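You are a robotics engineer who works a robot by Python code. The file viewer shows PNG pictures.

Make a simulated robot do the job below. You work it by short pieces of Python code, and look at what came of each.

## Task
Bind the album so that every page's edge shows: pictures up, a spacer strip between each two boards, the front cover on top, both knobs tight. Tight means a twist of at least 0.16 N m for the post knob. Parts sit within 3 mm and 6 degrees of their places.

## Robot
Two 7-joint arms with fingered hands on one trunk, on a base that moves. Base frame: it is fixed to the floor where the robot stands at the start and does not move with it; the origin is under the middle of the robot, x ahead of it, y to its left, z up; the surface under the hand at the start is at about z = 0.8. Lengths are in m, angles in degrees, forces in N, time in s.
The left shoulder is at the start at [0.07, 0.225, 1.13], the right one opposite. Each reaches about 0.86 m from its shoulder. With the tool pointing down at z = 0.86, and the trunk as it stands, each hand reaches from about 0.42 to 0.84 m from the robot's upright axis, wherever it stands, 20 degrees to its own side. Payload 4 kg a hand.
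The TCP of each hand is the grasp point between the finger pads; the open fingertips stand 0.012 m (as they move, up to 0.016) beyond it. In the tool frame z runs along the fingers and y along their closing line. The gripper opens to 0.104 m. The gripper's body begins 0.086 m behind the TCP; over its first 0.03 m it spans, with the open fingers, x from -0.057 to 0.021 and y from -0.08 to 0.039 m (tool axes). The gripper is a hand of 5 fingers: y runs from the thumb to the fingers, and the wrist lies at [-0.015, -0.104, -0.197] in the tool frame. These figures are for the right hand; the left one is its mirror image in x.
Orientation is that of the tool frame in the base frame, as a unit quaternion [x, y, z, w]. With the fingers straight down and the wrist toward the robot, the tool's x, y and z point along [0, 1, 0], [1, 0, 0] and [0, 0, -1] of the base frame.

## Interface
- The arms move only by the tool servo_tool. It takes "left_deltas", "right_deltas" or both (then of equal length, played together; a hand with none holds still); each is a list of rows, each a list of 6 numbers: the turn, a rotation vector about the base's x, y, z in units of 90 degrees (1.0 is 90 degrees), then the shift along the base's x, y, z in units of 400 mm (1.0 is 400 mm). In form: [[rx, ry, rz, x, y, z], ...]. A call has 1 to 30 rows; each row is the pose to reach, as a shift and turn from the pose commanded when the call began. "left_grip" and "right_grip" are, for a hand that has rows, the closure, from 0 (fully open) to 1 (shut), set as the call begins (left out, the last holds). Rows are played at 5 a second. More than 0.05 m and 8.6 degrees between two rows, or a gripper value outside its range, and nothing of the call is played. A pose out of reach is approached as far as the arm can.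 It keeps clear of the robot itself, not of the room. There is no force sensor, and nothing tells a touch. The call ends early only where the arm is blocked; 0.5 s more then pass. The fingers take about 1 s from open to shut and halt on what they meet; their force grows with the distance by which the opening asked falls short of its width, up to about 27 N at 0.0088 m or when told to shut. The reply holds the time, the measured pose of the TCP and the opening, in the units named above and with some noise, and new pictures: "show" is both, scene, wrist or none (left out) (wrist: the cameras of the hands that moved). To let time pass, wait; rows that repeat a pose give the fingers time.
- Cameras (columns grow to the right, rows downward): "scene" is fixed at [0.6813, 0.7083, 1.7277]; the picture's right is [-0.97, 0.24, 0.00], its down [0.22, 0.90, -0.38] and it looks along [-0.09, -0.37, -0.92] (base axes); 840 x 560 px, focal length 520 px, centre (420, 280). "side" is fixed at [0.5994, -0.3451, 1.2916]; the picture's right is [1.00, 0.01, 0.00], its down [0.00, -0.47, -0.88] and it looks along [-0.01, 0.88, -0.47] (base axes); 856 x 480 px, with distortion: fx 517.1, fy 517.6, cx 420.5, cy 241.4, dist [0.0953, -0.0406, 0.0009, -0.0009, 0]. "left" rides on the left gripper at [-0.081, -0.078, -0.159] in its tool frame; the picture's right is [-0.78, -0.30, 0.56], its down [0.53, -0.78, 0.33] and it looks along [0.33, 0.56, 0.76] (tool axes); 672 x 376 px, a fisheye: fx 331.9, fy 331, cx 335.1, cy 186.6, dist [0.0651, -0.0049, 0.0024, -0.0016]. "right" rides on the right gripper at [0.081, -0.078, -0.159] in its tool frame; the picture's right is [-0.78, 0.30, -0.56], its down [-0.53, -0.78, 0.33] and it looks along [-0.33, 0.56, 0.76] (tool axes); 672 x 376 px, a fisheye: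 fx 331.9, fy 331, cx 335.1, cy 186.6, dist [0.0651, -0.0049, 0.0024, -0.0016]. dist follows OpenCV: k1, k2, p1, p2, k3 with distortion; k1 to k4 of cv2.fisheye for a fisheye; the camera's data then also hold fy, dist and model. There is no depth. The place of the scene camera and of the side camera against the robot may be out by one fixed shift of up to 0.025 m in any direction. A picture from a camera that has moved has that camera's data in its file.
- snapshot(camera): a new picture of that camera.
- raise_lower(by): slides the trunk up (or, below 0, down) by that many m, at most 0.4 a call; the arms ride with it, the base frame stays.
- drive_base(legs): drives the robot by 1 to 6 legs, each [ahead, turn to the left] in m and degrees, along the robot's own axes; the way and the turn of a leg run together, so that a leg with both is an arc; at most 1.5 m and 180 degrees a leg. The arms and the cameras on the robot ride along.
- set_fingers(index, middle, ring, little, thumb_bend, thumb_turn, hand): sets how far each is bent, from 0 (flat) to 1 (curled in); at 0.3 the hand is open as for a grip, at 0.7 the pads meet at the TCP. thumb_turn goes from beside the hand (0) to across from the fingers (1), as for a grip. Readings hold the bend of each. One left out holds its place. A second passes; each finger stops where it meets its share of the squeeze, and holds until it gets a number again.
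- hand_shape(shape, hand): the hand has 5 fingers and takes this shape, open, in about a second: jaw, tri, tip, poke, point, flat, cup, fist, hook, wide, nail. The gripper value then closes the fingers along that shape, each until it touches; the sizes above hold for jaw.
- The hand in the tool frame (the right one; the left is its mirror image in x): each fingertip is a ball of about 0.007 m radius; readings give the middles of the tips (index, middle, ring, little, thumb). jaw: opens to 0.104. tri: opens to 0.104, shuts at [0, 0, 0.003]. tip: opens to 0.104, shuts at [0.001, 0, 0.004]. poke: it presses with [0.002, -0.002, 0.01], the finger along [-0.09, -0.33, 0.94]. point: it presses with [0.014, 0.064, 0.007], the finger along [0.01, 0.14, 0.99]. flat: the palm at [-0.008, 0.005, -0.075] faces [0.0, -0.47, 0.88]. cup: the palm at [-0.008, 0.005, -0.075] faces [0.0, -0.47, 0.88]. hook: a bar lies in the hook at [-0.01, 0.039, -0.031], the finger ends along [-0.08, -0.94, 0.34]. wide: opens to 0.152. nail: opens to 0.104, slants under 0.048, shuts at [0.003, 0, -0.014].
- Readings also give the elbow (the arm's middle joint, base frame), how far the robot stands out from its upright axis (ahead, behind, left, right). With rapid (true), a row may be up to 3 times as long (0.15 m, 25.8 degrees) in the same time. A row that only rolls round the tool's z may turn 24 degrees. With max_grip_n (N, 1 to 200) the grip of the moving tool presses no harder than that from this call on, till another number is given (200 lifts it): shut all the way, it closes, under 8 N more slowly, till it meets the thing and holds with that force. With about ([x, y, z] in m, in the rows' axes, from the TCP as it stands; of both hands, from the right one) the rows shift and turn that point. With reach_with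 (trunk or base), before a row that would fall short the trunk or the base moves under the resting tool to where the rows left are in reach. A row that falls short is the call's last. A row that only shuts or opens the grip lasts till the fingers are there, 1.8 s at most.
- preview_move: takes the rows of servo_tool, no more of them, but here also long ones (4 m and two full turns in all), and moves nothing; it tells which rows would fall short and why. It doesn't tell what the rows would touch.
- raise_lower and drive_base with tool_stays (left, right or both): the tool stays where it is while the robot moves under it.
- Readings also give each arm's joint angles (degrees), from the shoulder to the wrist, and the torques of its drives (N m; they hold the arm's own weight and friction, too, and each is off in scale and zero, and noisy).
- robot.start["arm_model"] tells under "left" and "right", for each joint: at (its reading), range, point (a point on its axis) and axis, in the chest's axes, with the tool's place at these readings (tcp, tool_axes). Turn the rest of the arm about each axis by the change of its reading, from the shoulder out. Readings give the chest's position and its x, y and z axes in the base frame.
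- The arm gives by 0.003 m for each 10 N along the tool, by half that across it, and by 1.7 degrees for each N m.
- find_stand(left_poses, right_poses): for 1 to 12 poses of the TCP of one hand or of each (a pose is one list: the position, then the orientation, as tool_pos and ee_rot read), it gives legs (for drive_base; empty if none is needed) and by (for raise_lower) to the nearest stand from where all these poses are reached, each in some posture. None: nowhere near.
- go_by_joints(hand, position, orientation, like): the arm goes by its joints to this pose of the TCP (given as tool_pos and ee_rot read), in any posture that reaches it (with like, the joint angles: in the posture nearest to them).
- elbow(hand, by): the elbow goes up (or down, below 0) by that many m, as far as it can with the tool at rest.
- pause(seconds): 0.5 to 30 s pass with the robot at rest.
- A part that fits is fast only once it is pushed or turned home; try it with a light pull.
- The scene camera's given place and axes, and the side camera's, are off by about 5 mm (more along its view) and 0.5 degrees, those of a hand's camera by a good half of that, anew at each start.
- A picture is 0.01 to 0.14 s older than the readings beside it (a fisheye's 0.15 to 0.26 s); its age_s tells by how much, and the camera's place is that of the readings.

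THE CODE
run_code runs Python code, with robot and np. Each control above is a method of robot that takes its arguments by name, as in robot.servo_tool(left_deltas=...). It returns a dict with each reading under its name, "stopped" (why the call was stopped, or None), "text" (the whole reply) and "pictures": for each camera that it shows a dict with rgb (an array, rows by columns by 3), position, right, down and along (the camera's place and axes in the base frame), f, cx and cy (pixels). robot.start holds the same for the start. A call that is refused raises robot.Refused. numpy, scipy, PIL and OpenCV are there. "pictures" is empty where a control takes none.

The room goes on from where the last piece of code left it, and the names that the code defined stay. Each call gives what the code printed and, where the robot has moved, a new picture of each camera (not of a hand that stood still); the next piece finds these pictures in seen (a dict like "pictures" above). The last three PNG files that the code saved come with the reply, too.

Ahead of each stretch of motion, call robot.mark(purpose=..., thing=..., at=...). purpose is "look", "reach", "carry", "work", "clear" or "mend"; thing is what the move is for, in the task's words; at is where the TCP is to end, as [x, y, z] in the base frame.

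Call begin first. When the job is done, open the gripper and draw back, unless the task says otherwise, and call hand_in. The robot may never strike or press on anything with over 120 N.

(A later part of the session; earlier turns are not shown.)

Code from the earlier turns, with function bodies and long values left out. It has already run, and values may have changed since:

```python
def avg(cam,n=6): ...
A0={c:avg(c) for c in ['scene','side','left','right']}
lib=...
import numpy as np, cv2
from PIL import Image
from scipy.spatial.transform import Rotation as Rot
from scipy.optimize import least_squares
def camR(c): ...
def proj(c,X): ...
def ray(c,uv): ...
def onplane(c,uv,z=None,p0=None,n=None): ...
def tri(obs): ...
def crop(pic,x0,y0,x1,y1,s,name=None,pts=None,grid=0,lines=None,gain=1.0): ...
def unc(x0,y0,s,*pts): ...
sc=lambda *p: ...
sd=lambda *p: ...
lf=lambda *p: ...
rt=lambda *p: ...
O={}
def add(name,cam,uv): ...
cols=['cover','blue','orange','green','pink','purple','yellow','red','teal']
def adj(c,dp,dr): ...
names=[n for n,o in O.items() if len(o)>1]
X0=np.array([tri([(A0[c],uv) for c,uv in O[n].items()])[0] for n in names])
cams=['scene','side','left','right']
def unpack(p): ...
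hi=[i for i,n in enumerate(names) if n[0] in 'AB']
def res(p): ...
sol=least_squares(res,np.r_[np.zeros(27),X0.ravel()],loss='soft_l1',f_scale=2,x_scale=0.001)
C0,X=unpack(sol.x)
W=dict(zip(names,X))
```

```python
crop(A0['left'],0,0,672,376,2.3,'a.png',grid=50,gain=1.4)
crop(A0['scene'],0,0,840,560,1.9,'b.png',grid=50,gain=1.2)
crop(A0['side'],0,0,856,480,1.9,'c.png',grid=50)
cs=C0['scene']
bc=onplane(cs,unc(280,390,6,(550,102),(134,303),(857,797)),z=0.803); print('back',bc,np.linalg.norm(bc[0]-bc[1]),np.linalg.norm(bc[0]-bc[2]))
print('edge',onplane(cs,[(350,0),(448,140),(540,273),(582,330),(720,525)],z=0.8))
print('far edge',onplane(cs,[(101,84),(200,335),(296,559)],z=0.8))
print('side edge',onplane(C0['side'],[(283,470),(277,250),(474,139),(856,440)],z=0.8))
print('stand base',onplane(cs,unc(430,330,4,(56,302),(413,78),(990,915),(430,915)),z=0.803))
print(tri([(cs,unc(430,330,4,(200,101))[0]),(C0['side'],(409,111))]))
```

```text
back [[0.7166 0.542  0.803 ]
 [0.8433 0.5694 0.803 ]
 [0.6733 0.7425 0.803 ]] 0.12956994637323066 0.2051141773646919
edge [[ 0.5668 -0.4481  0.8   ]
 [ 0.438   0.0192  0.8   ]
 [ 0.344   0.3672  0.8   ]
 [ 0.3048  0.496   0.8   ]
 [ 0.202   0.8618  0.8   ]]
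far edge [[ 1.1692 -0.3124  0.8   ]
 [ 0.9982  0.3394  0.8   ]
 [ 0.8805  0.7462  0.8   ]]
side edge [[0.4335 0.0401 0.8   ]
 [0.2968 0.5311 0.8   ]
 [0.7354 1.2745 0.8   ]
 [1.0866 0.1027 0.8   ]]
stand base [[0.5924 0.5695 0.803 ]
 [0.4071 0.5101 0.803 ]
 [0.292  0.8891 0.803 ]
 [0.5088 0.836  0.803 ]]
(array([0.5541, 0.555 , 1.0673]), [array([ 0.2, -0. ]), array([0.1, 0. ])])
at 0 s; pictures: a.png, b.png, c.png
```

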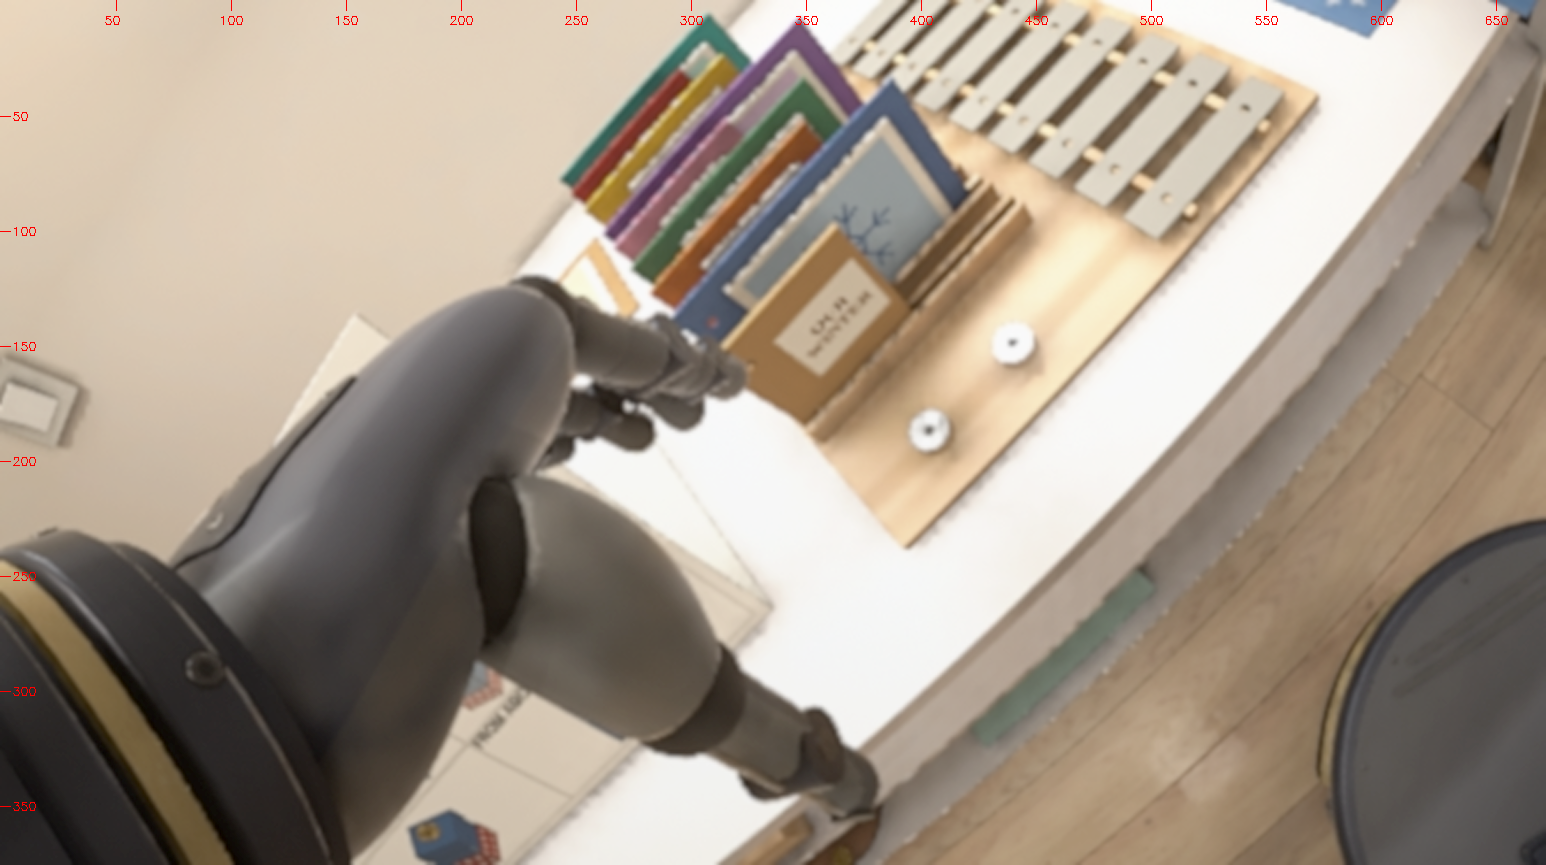

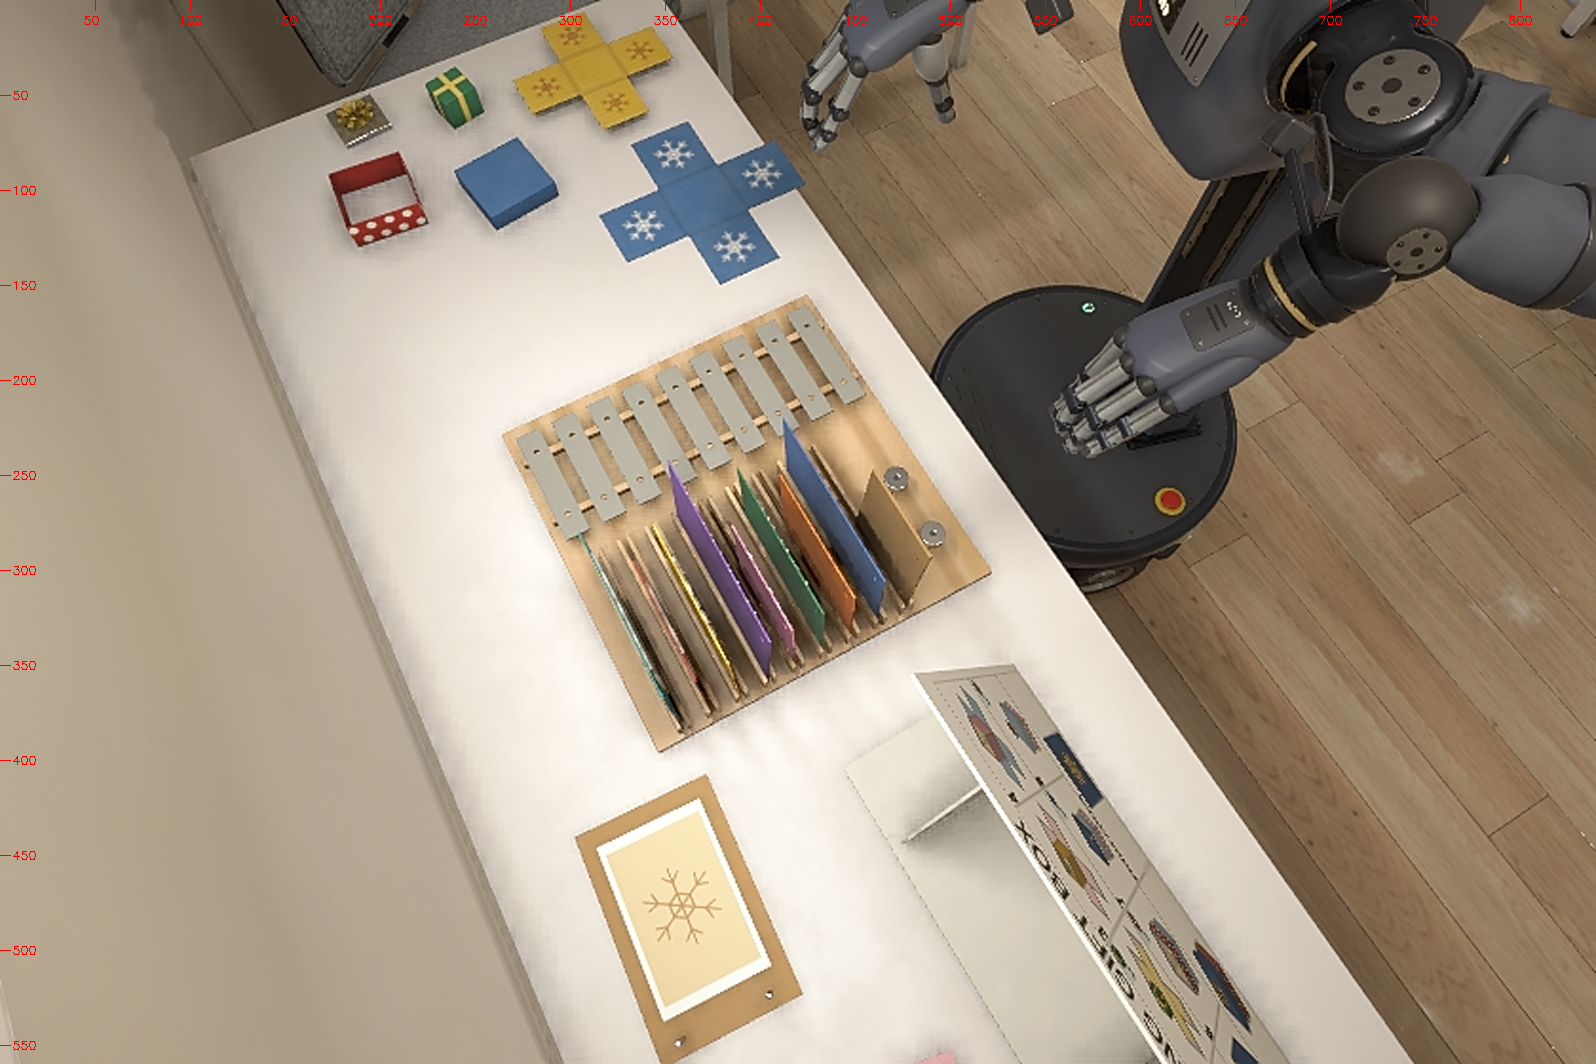

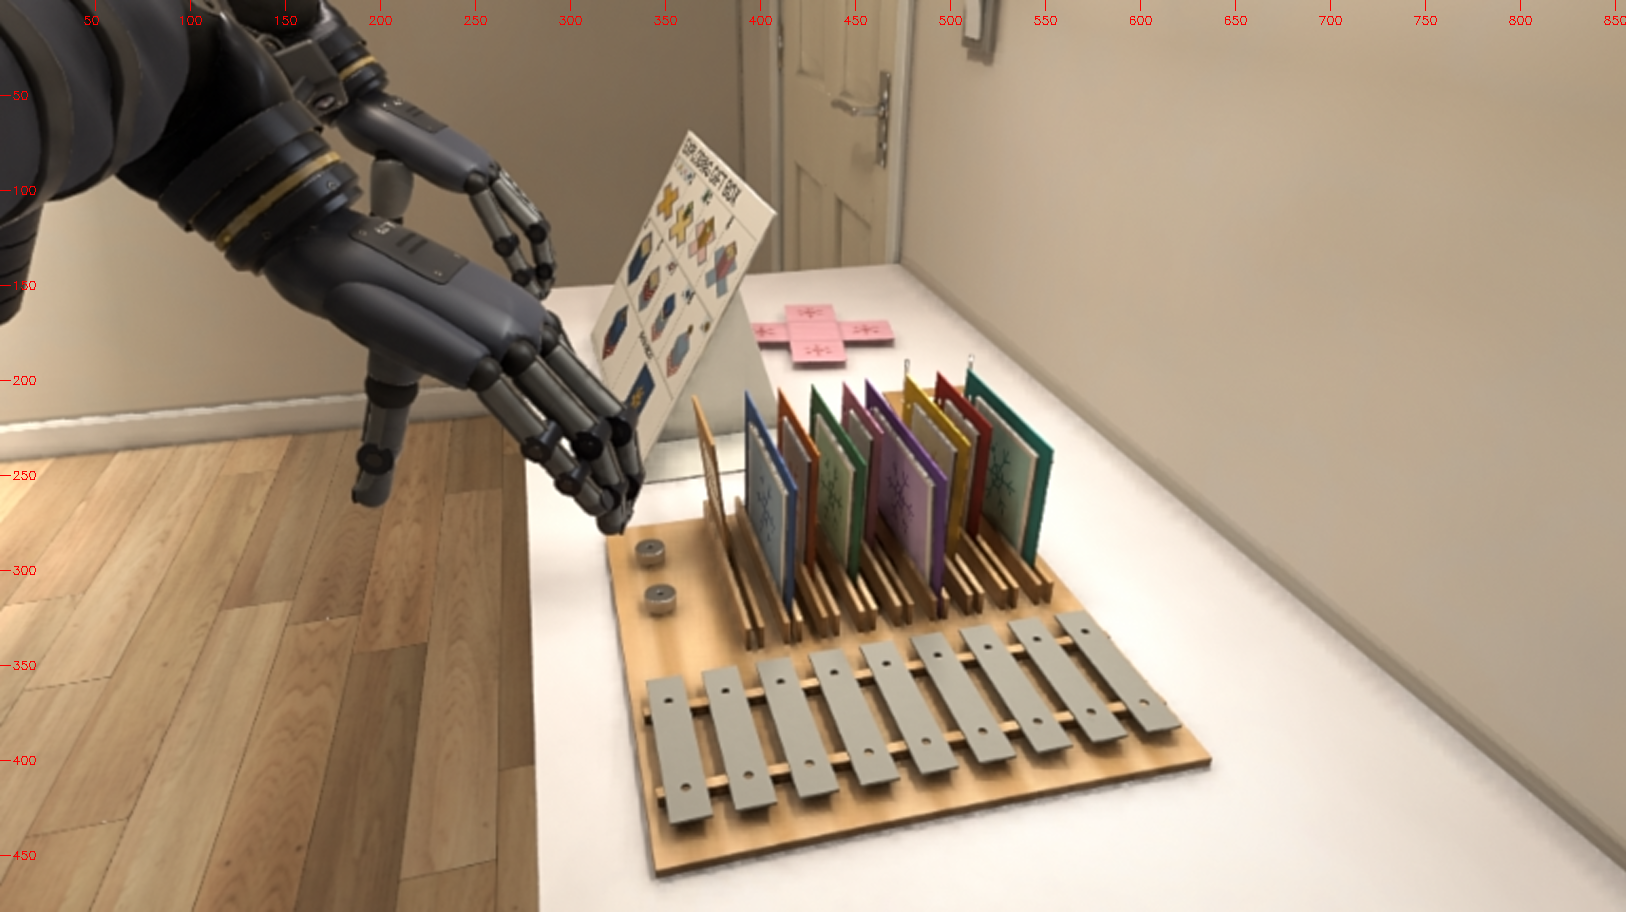

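```python
d=W['B8']+W['A8']-W['B0']-W['A0']; TH=np.arctan2(d[1],d[0]); print(np.degrees(TH))
U=np.array([np.cos(TH),np.sin(TH),0]); V=np.array([-np.sin(TH),np.cos(TH),0]); Z=np.array([0,0,1.])
RT=np.stack([U,V,Z],1)
T=lambda p: np.asarray(p)@RT
B=lambda *p: RT@np.array(p if len(p)==3 else p[0],float)
for n in ['A0','B0','A8','B8','K0','K1','T0','T1','T2','P0','P1']+[c+s for c in cols for s in ('_e','_h')]: print(n,T(W[n]))
cl=C0['left']
foot=onplane(cl,unc(0,0,2.3,(1487,245)),z=0); print('leg foot',T(foot))
for u0 in (0.43,0.45,0.47):
    print(u0,T(onplane(cl,unc(0,0,2.3,(1470,235),(1360,400),(1240,545),(1050,735),(910,850)),p0=U*u0,n=U)))
print('base rim',T(onplane(cs,unc(0,0,1.9,(933,370),(1050,286),(1236,420),(1100,548)),z=0.24)))
print('base rim',T(onplane(cs,unc(0,0,1.9,(933,370),(1050,286),(1236,420),(1100,548)),z=0.28)))
print('stand top',T(tri([(cs,unc(430,330,4,(200,101))[0]),(C0['side'],(409,111))])[0]), T(onplane(C0['side'],[(362,68)],z=1.067)))
crop(A0['side'],455,175,535,225,14,'a.png',grid=10)
crop(A0['left'],400,30,672,376,3.5,'b.png',grid=50,gain=1.5)
crop(A0['right'],0,220,450,376,3.4,'c.png',grid=50,gain=1.5)
```

```text
15.4136674189442
A0 [0.5194 0.04   0.8211]
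B0 [ 0.5197 -0.04    0.8212]
A8 [0.8396 0.0402 0.8212]
B8 [ 0.8397 -0.0402  0.8212]
K0 [0.5296 0.1653 0.8223]
K1 [0.5297 0.2354 0.8224]
T0 [ 0.4954 -0.0842  0.8067]
T1 [ 0.864  -0.0846  0.8071]
T2 [0.4953 0.2941 0.8049]
P0 [0.8706 0.5224 0.8486]
P1 [0.9502 0.5176 0.8482]
cover_e [0.5825 0.1901 0.9389]
cover_h [0.5815 0.2856 0.9381]
blue_e [0.6281 0.1062 0.9392]
blue_h [0.6277 0.2852 0.939 ]
orange_e [0.6581 0.1542 0.9391]
orange_h [0.6582 0.2872 0.9365]
green_e [0.6885 0.1299 0.9382]
green_h [0.6884 0.2854 0.9384]
pink_e [0.7184 0.1777 0.9387]
pink_h [0.7185 0.2868 0.9375]
purple_e [0.7394 0.0943 0.9385]
purple_h [0.7398 0.2868 0.9378]
yellow_e [0.7787 0.1433 0.9385]
yellow_h [0.7782 0.286  0.938 ]
red_e [0.8076 0.1662 0.9392]
red_h [0.8092 0.2866 0.9379]
teal_e [0.8382 0.1188 0.9381]
teal_h [0.8395 0.287  0.9375]
leg foot [[ 0.4727 -0.5898  0.    ]]
0.43 [[ 0.43   -0.2864  0.4512]
 [ 0.43   -0.0944  0.3746]
 [ 0.43    0.102   0.3371]
 [ 0.43    0.401   0.2998]
 [ 0.43    0.6273  0.2971]]
0.45 [[ 0.45   -0.3669  0.3308]
 [ 0.45   -0.1443  0.242 ]
 [ 0.45    0.0833  0.1985]
 [ 0.45    0.4298  0.1553]
 [ 0.45    0.6921  0.1521]]
0.47 [[ 0.47   -0.4475  0.2104]
 [ 0.47   -0.1943  0.1094]
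 [ 0.47    0.0646  0.0599]
 [ 0.47    0.4587  0.0109]
 [ 0.47    0.757   0.0072]]
base rim [[ 0.1663 -0.1936  0.24  ]
 [-0.117  -0.2421  0.24  ]
 [-0.2399  0.1433  0.24  ]
 [ 0.1065  0.2237  0.24  ]]
base rim [[ 0.1843 -0.1752  0.28  ]
 [-0.0914 -0.2223  0.28  ]
 [-0.211   0.1527  0.28  ]
 [ 0.1262  0.231   0.28  ]]
stand top [0.6817 0.3878 1.0673] [[0.6657 0.8122 1.067 ]]
at 0 s; pictures: a.png, b.png, c.png
```

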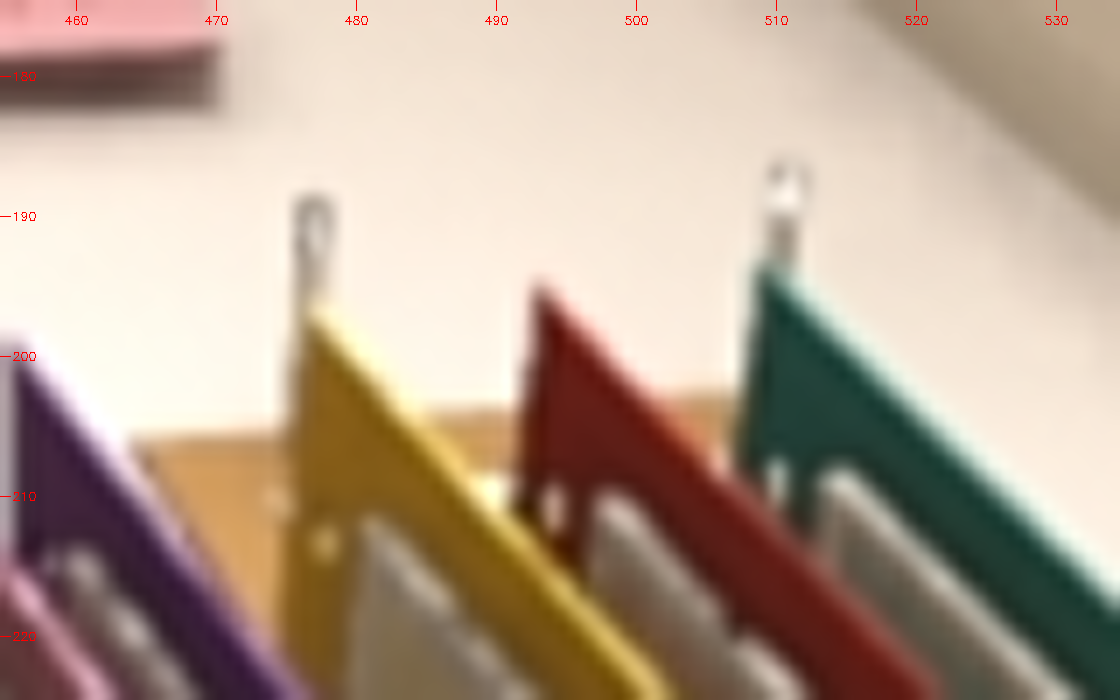

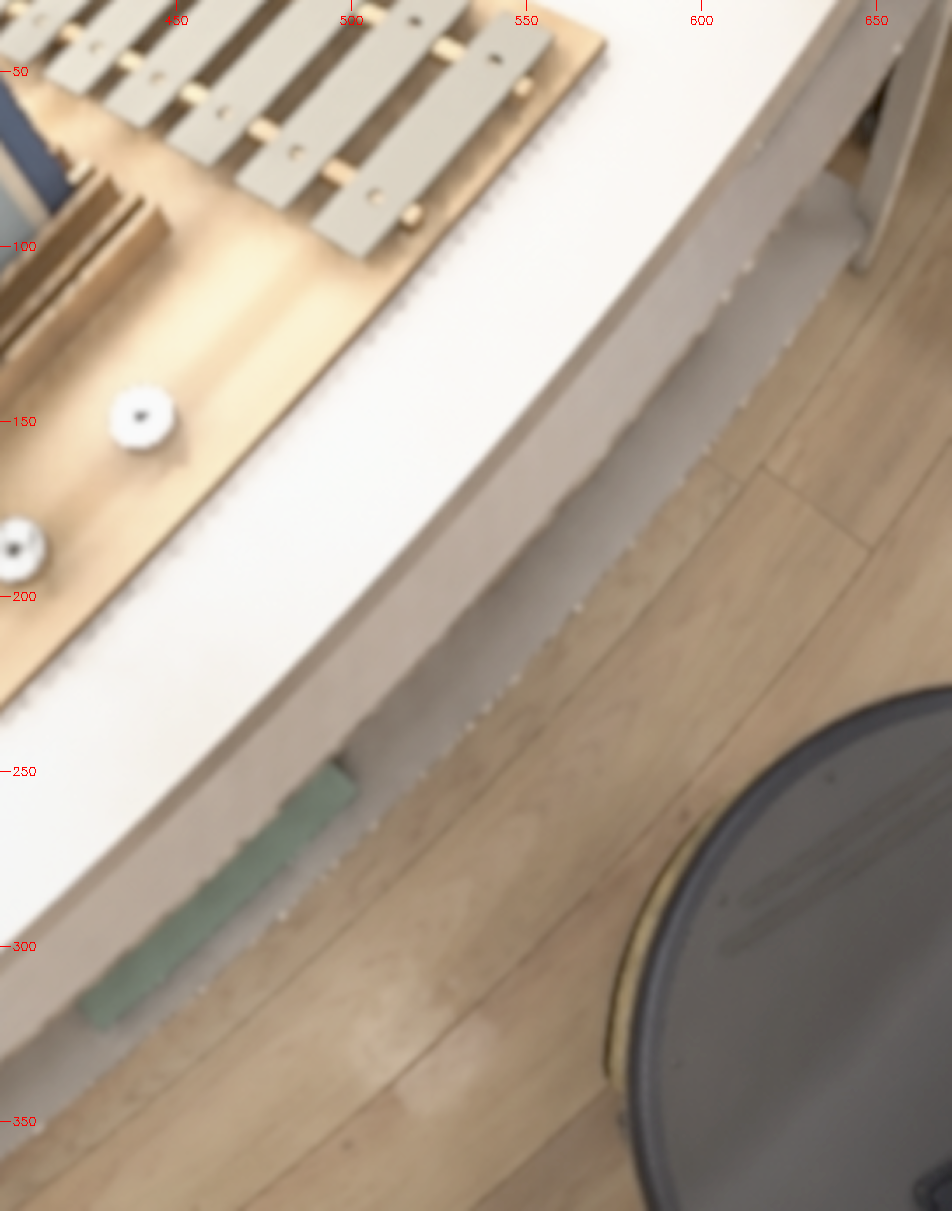

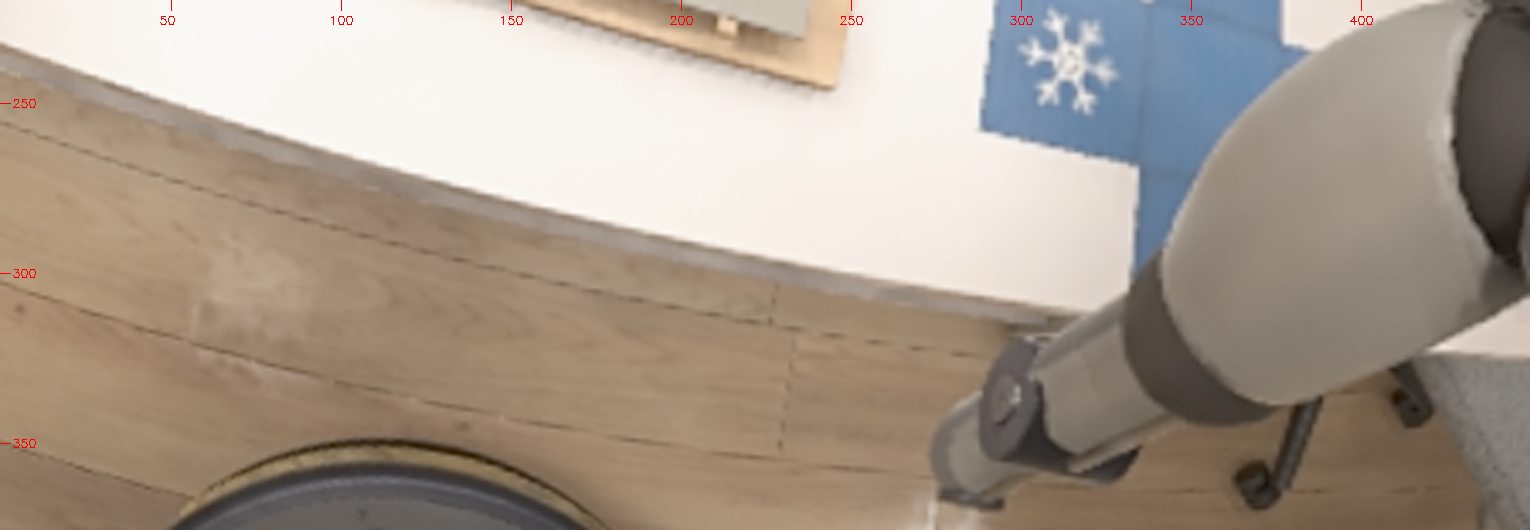

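```python
cr=C0['right']
pl=unc(400,30,3.5,(790,330),(650,515),(470,725),(280,915),(40,1130)); pr=unc(0,220,3.4,(20,78),(330,182),(700,270),(1000,315))
for z in (0.05,0.1,0.15,0.2,0.25,0.3):
    print(z,T(onplane(cl,pl,z=z))[:,0],T(onplane(cr,pr,z=z))[:,0])
bl=unc(400,30,3.5,(700,825),(640,910),(607,1000),(606,1070)); br=unc(0,220,3.4,(190,500),(280,455),(400,438),(520,465),(600,520))
for z in (0.05,0.1,0.15,0.2):
    print(z,np.linalg.norm(onplane(cl,bl,z=z)[:,:2],axis=1),np.linalg.norm(onplane(cr,br,z=z)[:,:2],axis=1))
kin=r'''
AM=robot.start['arm_model']
def fk(hand,q):
    m=AM[hand]; R=np.eye(3); t=np.zeros(3); pts=[]; axs=[]
    for i in range(7):
        a=np.array(m['axis'][i]); a/=np.linalg.norm(a); p=np.array(m['point'][i])
        pts.append(R@p+t); axs.append(R@a)
        Ri=Rot.from_rotvec(a*np.radians(q[i]-m['at'][i])).as_matrix()
        t=R@(p-Ri@p)+t; R=R@Ri
    Rt=np.array(m['tool_axes']).T
    return R@np.array(m['tcp'])+t, R@Rt, np.array(pts), np.array(axs)
def chest(st):  # st = (u,v,heading rel. to table in deg, chest z)
    return B(st[0],st[1],st[3]), Rot.from_euler('z',TH+np.radians(st[2])).as_matrix()
def ik(hand,st,p,R,q0,it=60,center=0.0):
    cp,cR=chest(st); p=cR.T@(p-cp); R=cR.T@R; q=np.array(q0,float); rg=np.array(AM[hand]['range'])
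    for k in range(it):
        x,Rx,pts,axs=fk(hand,q)
        e=np.r_[p-x,0.25*Rot.from_matrix(R@Rx.T).as_rotvec()]
        J=np.vstack([np.cross(axs,x-pts).T,0.25*axs.T])
        Ji=J.T@np.linalg.inv(J@J.T+1e-4*np.eye(6))
        dq=Ji@e
        if center and k<it-15:
            s=(q-rg.mean(1))/((rg[:,1]-rg[:,0])/2); dq+=(np.eye(7)-Ji@J)@(-center*s**5)
        n=np.abs(dq).max()
        if n>0.3: dq*=0.3/n
        q=np.clip(q+np.degrees(dq),rg[:,0]+1,rg[:,1]-1)
        if np.linalg.norm(e)<1e-4 and (not center or k>=it-15): break
    x,Rx,pts,axs=fk(hand,q)
    err=np.linalg.norm(np.r_[p-x,0.25*Rot.from_matrix(R@Rx.T).as_rotvec()])
    return q,err,T(pts@cR.T+cp)
'''
open('kin.py','w').write(kin); exec(kin)
x,Rx,pts,axs=fk('right',AM['right']['at']); print(x,Rx.T@(pts[5]-x),Rx.T@(pts[6]-x))
for q4 in (2,10,20,30,40,60,144):
    q=list(AM['right']['at']); q[3]=q4; pts=fk('right',q)[2]; print(q4,np.linalg.norm(pts[5]-pts[1]))
print(fk('right',[0,0,0,2,0,0,0]))
```

```text
0.05 [0.4901 0.4871 0.4832 0.4825 0.477 ] [0.4746 0.4723 0.4758 0.4857]
0.1 [0.482  0.4792 0.4755 0.4748 0.4695] [0.4709 0.4686 0.4719 0.4814]
0.15 [0.474  0.4713 0.4677 0.4671 0.462 ] [0.4671 0.4649 0.4681 0.4772]
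0.2 [0.466  0.4634 0.46   0.4594 0.4546] [0.4633 0.4613 0.4643 0.4729]
0.25 [0.458  0.4555 0.4523 0.4517 0.4471] [0.4595 0.4576 0.4605 0.4687]
0.3 [0.45   0.4476 0.4446 0.444  0.4397] [0.4558 0.4539 0.4566 0.4644]
0.05 [0.2637 0.2663 0.2709 0.2677] [0.2724 0.2646 0.2631 0.266  0.2653]
0.1 [0.2655 0.2704 0.2754 0.2719] [0.2721 0.2681 0.2684 0.2702 0.2668]
0.15 [0.2676 0.2745 0.2799 0.2761] [0.2724 0.2718 0.2738 0.2746 0.2687]
0.2 [0.2701 0.2788 0.2844 0.2804] [0.2732 0.2757 0.2792 0.2791 0.271 ]
[ 0.4369  0.0588 -0.0751] [-0.0151 -0.1045 -0.1972] [-0.0151 -0.0714 -0.1533]
2 0.6405006266608969
10 0.6409562495054489
20 0.6371399532007728
30 0.6284794416853832
40 0.6150408291278222
60 0.5742755043603881
144 0.23658184596385096
(array([ 0.0533, -0.21  , -0.8619]), array([[-0.    ,  0.8193, -0.5734],
       [ 1.    ,  0.0001,  0.0002],
       [ 0.0002, -0.5734, -0.8193]]), array([[ 0.0699, -0.1552,  0.    ],
       [ 0.0699, -0.2252, -0.    ],
       [ 0.07  , -0.2251, -0.099 ],
       [ 0.0899, -0.2251, -0.3299],
       [ 0.0734, -0.2251, -0.4298],
       [ 0.0808, -0.2251, -0.6404],
       [ 0.0828, -0.2251, -0.6954]]), array([[ 0.    , -1.    , -0.0002],
       [-1.    ,  0.    , -0.0001],
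       [ 0.0002,  0.0002, -1.    ],
       [ 0.    , -1.    , -0.0002],
       [ 0.035 ,  0.0002, -0.9994],
       [-0.    , -1.    , -0.0002],
       [ 0.0351,  0.0003, -0.9994]]))
at 0 s; pictures: none, as the robot has not moved
```

```python
def Rz(a): return Rot.from_euler('z',a,degrees=True).as_matrix()
def Ra(ax,a): return Rot.from_rotvec(np.asarray(ax,float)/np.linalg.norm(ax)*np.radians(a)).as_matrix()
R_down=np.stack([V,U,-Z],1)
AY=-3.3  # album yaw in table frame
UA=Rz(AY)@U; VA=Rz(AY)@V
def R_pick(beta): return Ra(U,-beta)@np.stack([Z,U,V],1)
def R_place(beta,tilt): return Rz(AY)@Ra(U,-tilt)@Ra(V,90)@R_pick(beta)
def poses(beta=10):
    L=[]
    L.append(('s0',B(0.52,0,0.82),R_down))
    L.append(('sp',B(0.91,0.52,0.85),Rz(90+AY)@R_down))
    L.append(('purple',B(0.74,0.115,0.905),R_pick(beta)))
    L.append(('pp',B(0.933,0.36,0.885),R_place(beta,12)))
    L.append(('s8',B(0.84,0,0.82),R_down))
    L.append(('sp',B(0.91,0.52,0.85),Rz(90+AY)@R_down))
    L.append(('cover',B(0.58,0.21,0.905),R_pick(beta)))
    L.append(('cp',B(0.938,0.455,0.865),R_place(beta,12)))
    L.append(('teal',B(0.84,0.14,0.905),R_pick(beta)))
    L.append(('blue',B(0.63,0.125,0.905),R_pick(beta)))
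    return L
rg=np.array(AM['right']['range'])
rng=np.random.default_rng(0)
def best_ik(st,p,R,seeds):
    b=None
    for s in seeds:
        q,e,pts=ik('right',st,p,R,s,it=50,center=0.15)
        m=np.minimum(q-rg[:,0],rg[:,1]-q).min()
        sc_=m-1e4*max(e-5e-4,0)
        if b is None or sc_>b[0]: b=(sc_,q,e,pts)
    return b
seeds=[AM['right']['at'],[60,30,-40,70,-60,60,-40],[40,30,-20,90,0,30,0]]
import time; t0=time.time()
for h in (15,30,45,60):
    for vs in (0.10,0.17,0.24):
        for zc in (1.15,1.25):
            hr=np.radians(h); v0=vs-(0.07*np.sin(hr)-0.225*np.cos(hr))
            st=(0.175,v0,h,zc); out=[]
            for n,p,R in poses()[:5]+poses()[6:8]:
                b=best_ik(st,p,R,seeds[:2]); out.append(f'{n}:{b[0]:.0f}')
            print(h,vs,round(v0,3),zc,' '.join(out))
print(time.time()-t0)
```

```text
15 0.1 0.299 1.15 s0:-600 sp:-633 purple:30 pp:-165 s8:38 cover:12 cp:-436
15 0.1 0.299 1.25 s0:-1744 sp:-864 purple:29 pp:-409 s8:27 cover:29 cp:-733
15 0.17 0.369 1.15 s0:4 sp:-325 purple:19 pp:-110 s8:31 cover:18 cp:-283
15 0.17 0.369 1.25 s0:-374 sp:-588 purple:32 pp:-331 s8:40 cover:1 cp:-566
15 0.24 0.439 1.15 s0:14 sp:-92 purple:15 pp:-126 s8:13 cover:26 cp:-204
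15 0.24 0.439 1.25 s0:6 sp:-344 purple:27 pp:-333 s8:14 cover:33 cp:-444
30 0.1 0.26 1.15 s0:-783 sp:-199 purple:33 pp:39 s8:32 cover:-1040 cp:-2
30 0.1 0.26 1.25 s0:-2727 sp:-452 purple:25 pp:10 s8:17 cover:14 cp:-305
30 0.17 0.33 1.15 s0:-268 sp:27 purple:40 pp:42 s8:41 cover:13 cp:30
30 0.17 0.33 1.25 s0:-484 sp:-139 purple:33 pp:21 s8:22 cover:30 cp:-139
30 0.24 0.4 1.15 s0:-395 sp:43 purple:40 pp:39 s8:31 cover:22 cp:36
30 0.24 0.4 1.25 s0:-223 sp:26 purple:37 pp:19 s8:40 cover:38 cp:-47
45 0.1 0.21 1.15 s0:-1056 sp:27 purple:30 pp:53 s8:26 cover:-3930 cp:41
45 0.1 0.21 1.25 s0:-3275 sp:-127 purple:42 pp:42 s8:2 cover:-3139 cp:11
45 0.17 0.28 1.15 s0:-1301 sp:38 purple:21 pp:52 s8:30 cover:-200 cp:50
45 0.17 0.28 1.25 s0:-3953 sp:33 purple:-1271 pp:46 s8:11 cover:-1607 cp:32
45 0.24 0.35 1.15 s0:-1817 sp:44 purple:18 pp:49 s8:29 cover:19 cp:53
45 0.24 0.35 1.25 s0:-1577 sp:39 purple:-527 pp:45 s8:13 cover:19 cp:38
60 0.1 0.152 1.15 s0:-4227 sp:-2502 purple:27 pp:62 s8:20 cover:-3449 cp:51
60 0.1 0.152 1.25 s0:-1309 sp:-3302 purple:24 pp:52 s8:5 cover:-4550 cp:33
60 0.17 0.222 1.15 s0:-1906 sp:-2230 purple:9 pp:59 s8:15 cover:-1164 cp:59
60 0.17 0.222 1.25 s0:-2013 sp:-2933 purple:15 pp:55 s8:12 cover:-4901 cp:44
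60 0.24 0.292 1.15 s0:-2818 sp:-2262 purple:2 pp:51 s8:13 cover:-886 cp:59
60 0.24 0.292 1.25 s0:-1930 sp:-2816 purple:-200 pp:54 s8:13 cover:-1820 cp:49
12.495624780654907
at 0 s; pictures: none, as the robot has not moved
```

```python
def all_ik(st,p,R,n=25,hand='right'):
    out=[]; rgh=np.array(AM[hand]['range'])
    for k in range(n):
        s=rng.uniform(rgh[:,0]*.8,rgh[:,1]*.8)
        q,e,pts=ik(hand,st,p,R,s,it=45,center=0.1)
        if e<1e-3:
            out.append((np.minimum(q-rgh[:,0],rgh[:,1]-q).min(),q,pts))
    out.sort(key=lambda a:-a[0]); return out
for h,vs,zc in [(30,0.22,1.15),(30,0.22,1.25),(30,0.22,1.35),(35,0.2,1.15),(25,0.26,1.12)]:
    hr=np.radians(h); v0=vs-(0.07*np.sin(hr)-0.225*np.cos(hr)); st=(0.18,v0,h,zc); print(st)
    for i in (0,2,4):
        o=all_ik(st,B(0.52+.04*i,0,0.82),R_down,20)
        for m,q,pts in o[:1]+[a for a in o if a[1][5]*o[0][1][5]<0][:1]: print('  s',i,round(m),np.round(q),np.round(pts[3],2))
st=(0.18,0.38,30,1.15)
for n,p,R in poses():
    o=all_ik(st,p,R,20)
    for m,q,pts in o[:1]+[a for a in o if a[1][5]*o[0][1][5]<0][:1]: print(n,round(m),np.round(q),np.round(pts[3],2),np.round(pts[5],2))
```

```text
(0.18, np.float64(0.3798557158514987), 30, 1.15)
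  s 0 8 [  85.   42.  124.  136.  -48. -106. -154.] [0.67 0.13 1.12]
  s 0 8 [ -35.   -6.   84.  136. -122.   86.  154.] [0.18 0.14 0.88]
  s 2 14 [  26.  127. -101.  130.  -43.  -26.  153.] [ 0.42 -0.06  1.31]
  s 2 14 [ -18.    4.   80.  130. -136.   96.  154.] [0.29 0.13 0.84]
  s 4 23 [ 34. 122. -92. 121.  -5. -17. 119.] [ 0.42 -0.08  1.28]
  s 4 23 [ 94.  24. 118. 121. 136.  83.  53.] [0.68 0.24 1.16]
(0.18, np.float64(0.3798557158514987), 30, 1.25)
  s 0 20 [-26. 103. -81. 124. 126.  63. -10.] [ 0.54 -0.05  1.3 ]
  s 0 16 [-48.  -7.  63. 124.  55. -59. -28.] [0.14 0.12 1.02]
  s 2 21 [  50.  112. -126.  119.  141.   31.  -38.] [ 0.43 -0.1   1.31]
  s 2 18 [-18.  -5.  75. 119.  40. -80. -37.] [0.27 0.18 0.93]
  s 4 34 [-32.  16.  54. 110.  42. -64. -11.] [0.27 0.05 0.98]
  s 4 9 [ -55.   36.   43.  110. -135.   43. -163.] [ 0.28 -0.06  1.09]
(0.18, np.float64(0.3798557158514987), 30, 1.35)
  s 0 31 [  14.   86. -116.  107.  129.   59.  -14.] [ 0.52 -0.06  1.31]
  s 0 19 [-47.  -4.  52. 107.  55. -42. -34.] [0.15 0.11 1.12]
  s 2 18 [ -22.   -5.   67.  103. -138.   60.  137.] [0.25 0.17 1.04]
  s 2 16 [-16.  -7.  73. 103.  40. -64. -48.] [0.27 0.2  1.03]
  s 4 30 [-36.  22.  39.  94.  42. -41.  -6.] [0.28 0.02 1.1 ]
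  s 4 20 [ -16.    5.   61.   94. -144.   59.  145.] [0.31 0.14 1.03]
(0.18, np.float64(0.34415885942044994), 35, 1.15)
  s 0 4 [-28. -13.  93. 140.  56. -92. -31.] [0.21 0.16 0.86]
  s 0 4 [ -50.  -11.   78.  140. -119.   73.  161.] [0.14 0.1  0.94]
  s 2 9 [  56.  137. -118.  135.   -9.  -22.  107.] [ 0.34 -0.11  1.27]
  s 2 9 [ -15.   -2.   86.  135. -138.   99.  152.] [0.3  0.14 0.83]
  s 4 18 [ 29. 124. -95. 126. -18. -22. 136.] [ 0.46 -0.08  1.3 ]
  s 4 18 [113.  35. 120. 126. 132.  71.  37.] [0.68 0.17 1.24]
(0.18, np.float64(0.4343359737613973), 25, 1.12)
  s 0 13 [ -26.    6.   89.  131.   58. -100.  -29.] [0.23 0.15 0.83]
  s 0 13 [-20. 130. -92. 131. 107.  57.  10.] [0.51 0.05 1.31]
  s 2 19 [-43.  22.  72. 125.  60. -78.  -9.] [0.22 0.05 0.9 ]
  s 2 16 [  4. 131. -86. 125. 112.  28.   6.] [0.44 0.02 1.32]
  s 4 29 [-30.  32.  64. 115.  52. -82.  -7.] [0.3  0.04 0.88]
  s 4 29 [132.  38. 117. 115. 115.  53.  37.] [0.6  0.15 1.28]
s0 8 [ -15.   -6.   96.  136.   50. -104.  -39.] [0.27 0.19 0.83] [ 0.42 -0.02  1.02]
s0 8 [ -50.   -3.   76.  136. -118.   72.  162.] [0.14 0.09 0.94] [ 0.42 -0.02  1.02]
sp 43 [ 67.  29. -53.  45.  87. -68. -53.] [0.67 0.23 1.05] [0.92 0.41 1.05]
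sp 43 [ 67.  28. -51.  45. -95.  69. 127.] [0.67 0.24 1.04] [0.92 0.41 1.05]
purple 44 [ 20. 103. -88.  93.  61.  67. 104.] [ 0.5  -0.07  1.2 ] [ 0.64 -0.08  0.92]
purple 43 [  -2.  104.  -72.   93. -114.  -72.  -79.] [ 0.52 -0.06  1.21] [ 0.64 -0.08  0.92]
pp 45 [  81.   55. -100.   47.  -39.   69.  -89.] [0.66 0.1  1.11] [0.94 0.19 1.03]
pp 39 [ 67.  54. -69.  47. 121. -76.  97.] [0.65 0.1  1.07] [0.94 0.19 1.03]
s8 45 [ 60. 102. -92.  93.  68. -26.  40.] [ 0.48 -0.09  1.17] [ 0.74 -0.02  1.02]
s8 32 [  60.  102.  -91.   93. -112.   26. -140.] [ 0.48 -0.09  1.18] [ 0.74 -0.02  1.02]
sp 43 [ 81.  32. -92.  45. 120. -56. -56.] [0.68 0.22 1.1 ] [0.92 0.41 1.05]
sp 43 [ 74.  32. -74.  45. -76.  61. 126.] [0.68 0.22 1.08] [0.92 0.41 1.05]
cover 19 [  35.  109. -117.  125.   65.   64.   71.] [ 0.46 -0.08  1.22] [0.48 0.01 0.92]
cover 19 [  16.  107. -102.  125. -112.  -70. -112.] [ 0.49 -0.07  1.22] [0.48 0.01 0.92]
cp 38 [ 62.  39. -50.  40. 101. -77. 103.] [0.66 0.17 1.04] [0.95 0.28 1.01]
cp 37 [ 61.  38. -47.  40. -82.  78. -77.] [0.66 0.17 1.03] [0.95 0.28 1.01]
teal 53 [ 14.  93. -66.  78.  50.  56. 119.] [ 0.53 -0.06  1.15] [ 0.74 -0.06  0.92]
teal 46 [ -8.  36.  46.  78. 108. -69.   7.] [0.44 0.03 0.89] [ 0.74 -0.06  0.92]
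blue 30 [-11. 109. -82. 108.  70.  85.  83.] [ 0.53 -0.05  1.23] [ 0.53 -0.07  0.92]
blue 22 [-19.   7.  76. 108. 104. -93.  13.] [0.29 0.12 0.84] [ 0.53 -0.07  0.92]
at 0 s; pictures: none, as the robot has not moved
```

```python
def rows_for(p0,R0,PL):
    return [list(Rot.from_matrix(R@R0.T).as_rotvec()/(np.pi/2))+list((p-p0)/0.4) for p,R in PL]
def virt(st,p,R):
    cp,cR=chest(st); return cR.T@(p-cp)+np.array([0,0,1.1302]), cR.T@R
p0=np.array([0.4373,0.059,1.0552]); R0=np.array([[0,1,0],[1,0,0],[0,0,-1.]])
st=(0.18,0.38,30,1.2)
def up(p,dz): return p+np.array([0,0,dz])
def seq(i):
    s=B(0.52+.04*i,0,0.82); 
    return [(B(0.6,0.2,1.03),R_down),(up(s,.1),R_down),(s,R_down),(up(s,.17),R_down),(B(0.88,0.35,1.0),Rz(60)@R_down),(B(0.91,0.52,0.9),Rz(90+AY)@R_down),(B(0.91,0.52,0.82),Rz(90+AY)@R_down)]
r=robot.preview_move(right_deltas=rows_for(p0,R0,[virt(st,p,R) for p,R in seq(0)]))
print(r)
r=robot.preview_move(right_deltas=rows_for(p0,R0,[virt(st,p,R) for p,R in seq(8)]))
print(r)
PL=[(p,R) for n,p,R in poses()]
r=robot.find_stand(right_poses=[list(p)+list(Rot.from_matrix(R).as_quat()) for p,R in PL])
print(r)
```

```text
{'stopped': None, 'text': 'right hand would fall short: row 1, 2, 3, 4, 5, 6, 7 (row 1: joint 4 at its end (1 is at the shoulder); short by 0.268 m and 17.0 degrees; another posture of the arm reaches the last pose; with reach_with the robot looks for a place from which the rows are in reach)\nright fingertips at the last pose, as now bent (base frame): [[0.729, -0.192, 0.747], [0.743, -0.201, 0.746], [0.758, -0.21, 0.75], [0.769, -0.22, 0.769], [0.669, -0.293, 0.748]]', 'right hand would fall short': 'row 1, 2, 3, 4, 5, 6, 7 (row 1: joint 4 at its end (1 is at the shoulder); short by 0.268 m and 17.0 degrees; another posture of the arm reaches the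 last pose; with reach_with the robot looks for a place from which the rows are in reach)', 'right fingertips at the last pose, as now bent (base frame)': [[0.729, -0.192, 0.747], [0.743, -0.201, 0.746], [0.758, -0.21, 0.75], [0.769, -0.22, 0.769], [0.669, -0.293, 0.748]], 'pictures': {}}
{'stopped': None, 'text': 'right hand would fall short: row 1, 2, 3, 4, 5, 6, 7 (row 1: joint 4 at its end (1 is at the shoulder); short by 0.268 m and 17.0 degrees; another posture of the arm reaches the last pose; with reach_with the robot looks for a place from which the rows are in reach)\nright fingertips at the last pose, as now bent (base frame): [[0.729, -0.192, 0.747], [0.743, -0.201, 0.746], [0.758, -0.21, 0.75], [0.769, -0.22, 0.769], [0.669, -0.293, 0.748]]', 'right hand would fall short': 'row 1, 2, 3, 4, 5, 6, 7 (row 1: joint 4 at its end (1 is at the shoulder); short by 0.268 m and 17.0 degrees; another posture of the arm reaches the last pose; with reach_with the robot looks for a place from which the rows are in reach)', 'right fingertips at the last pose, as now bent (base frame)': [[0.729, -0.192, 0.747], [0.743, -0.201, 0.746], [0.758, -0.21, 0.75], [0.769, -0.22, 0.769], [0.669, -0.293, 0.748]], 'pictures': {}}
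{'stopped': None, 'text': 'legs: [[0.0, 78.7], [0.3824, 0.0], [0.0, 11.3]]\nby: -0.1', 'legs': [[0.0, 78.7], [0.3824, 0.0], [0.0, 11.3]], 'by': -0.1, 'pictures': {}}
at 0 s; pictures: scene, side
```

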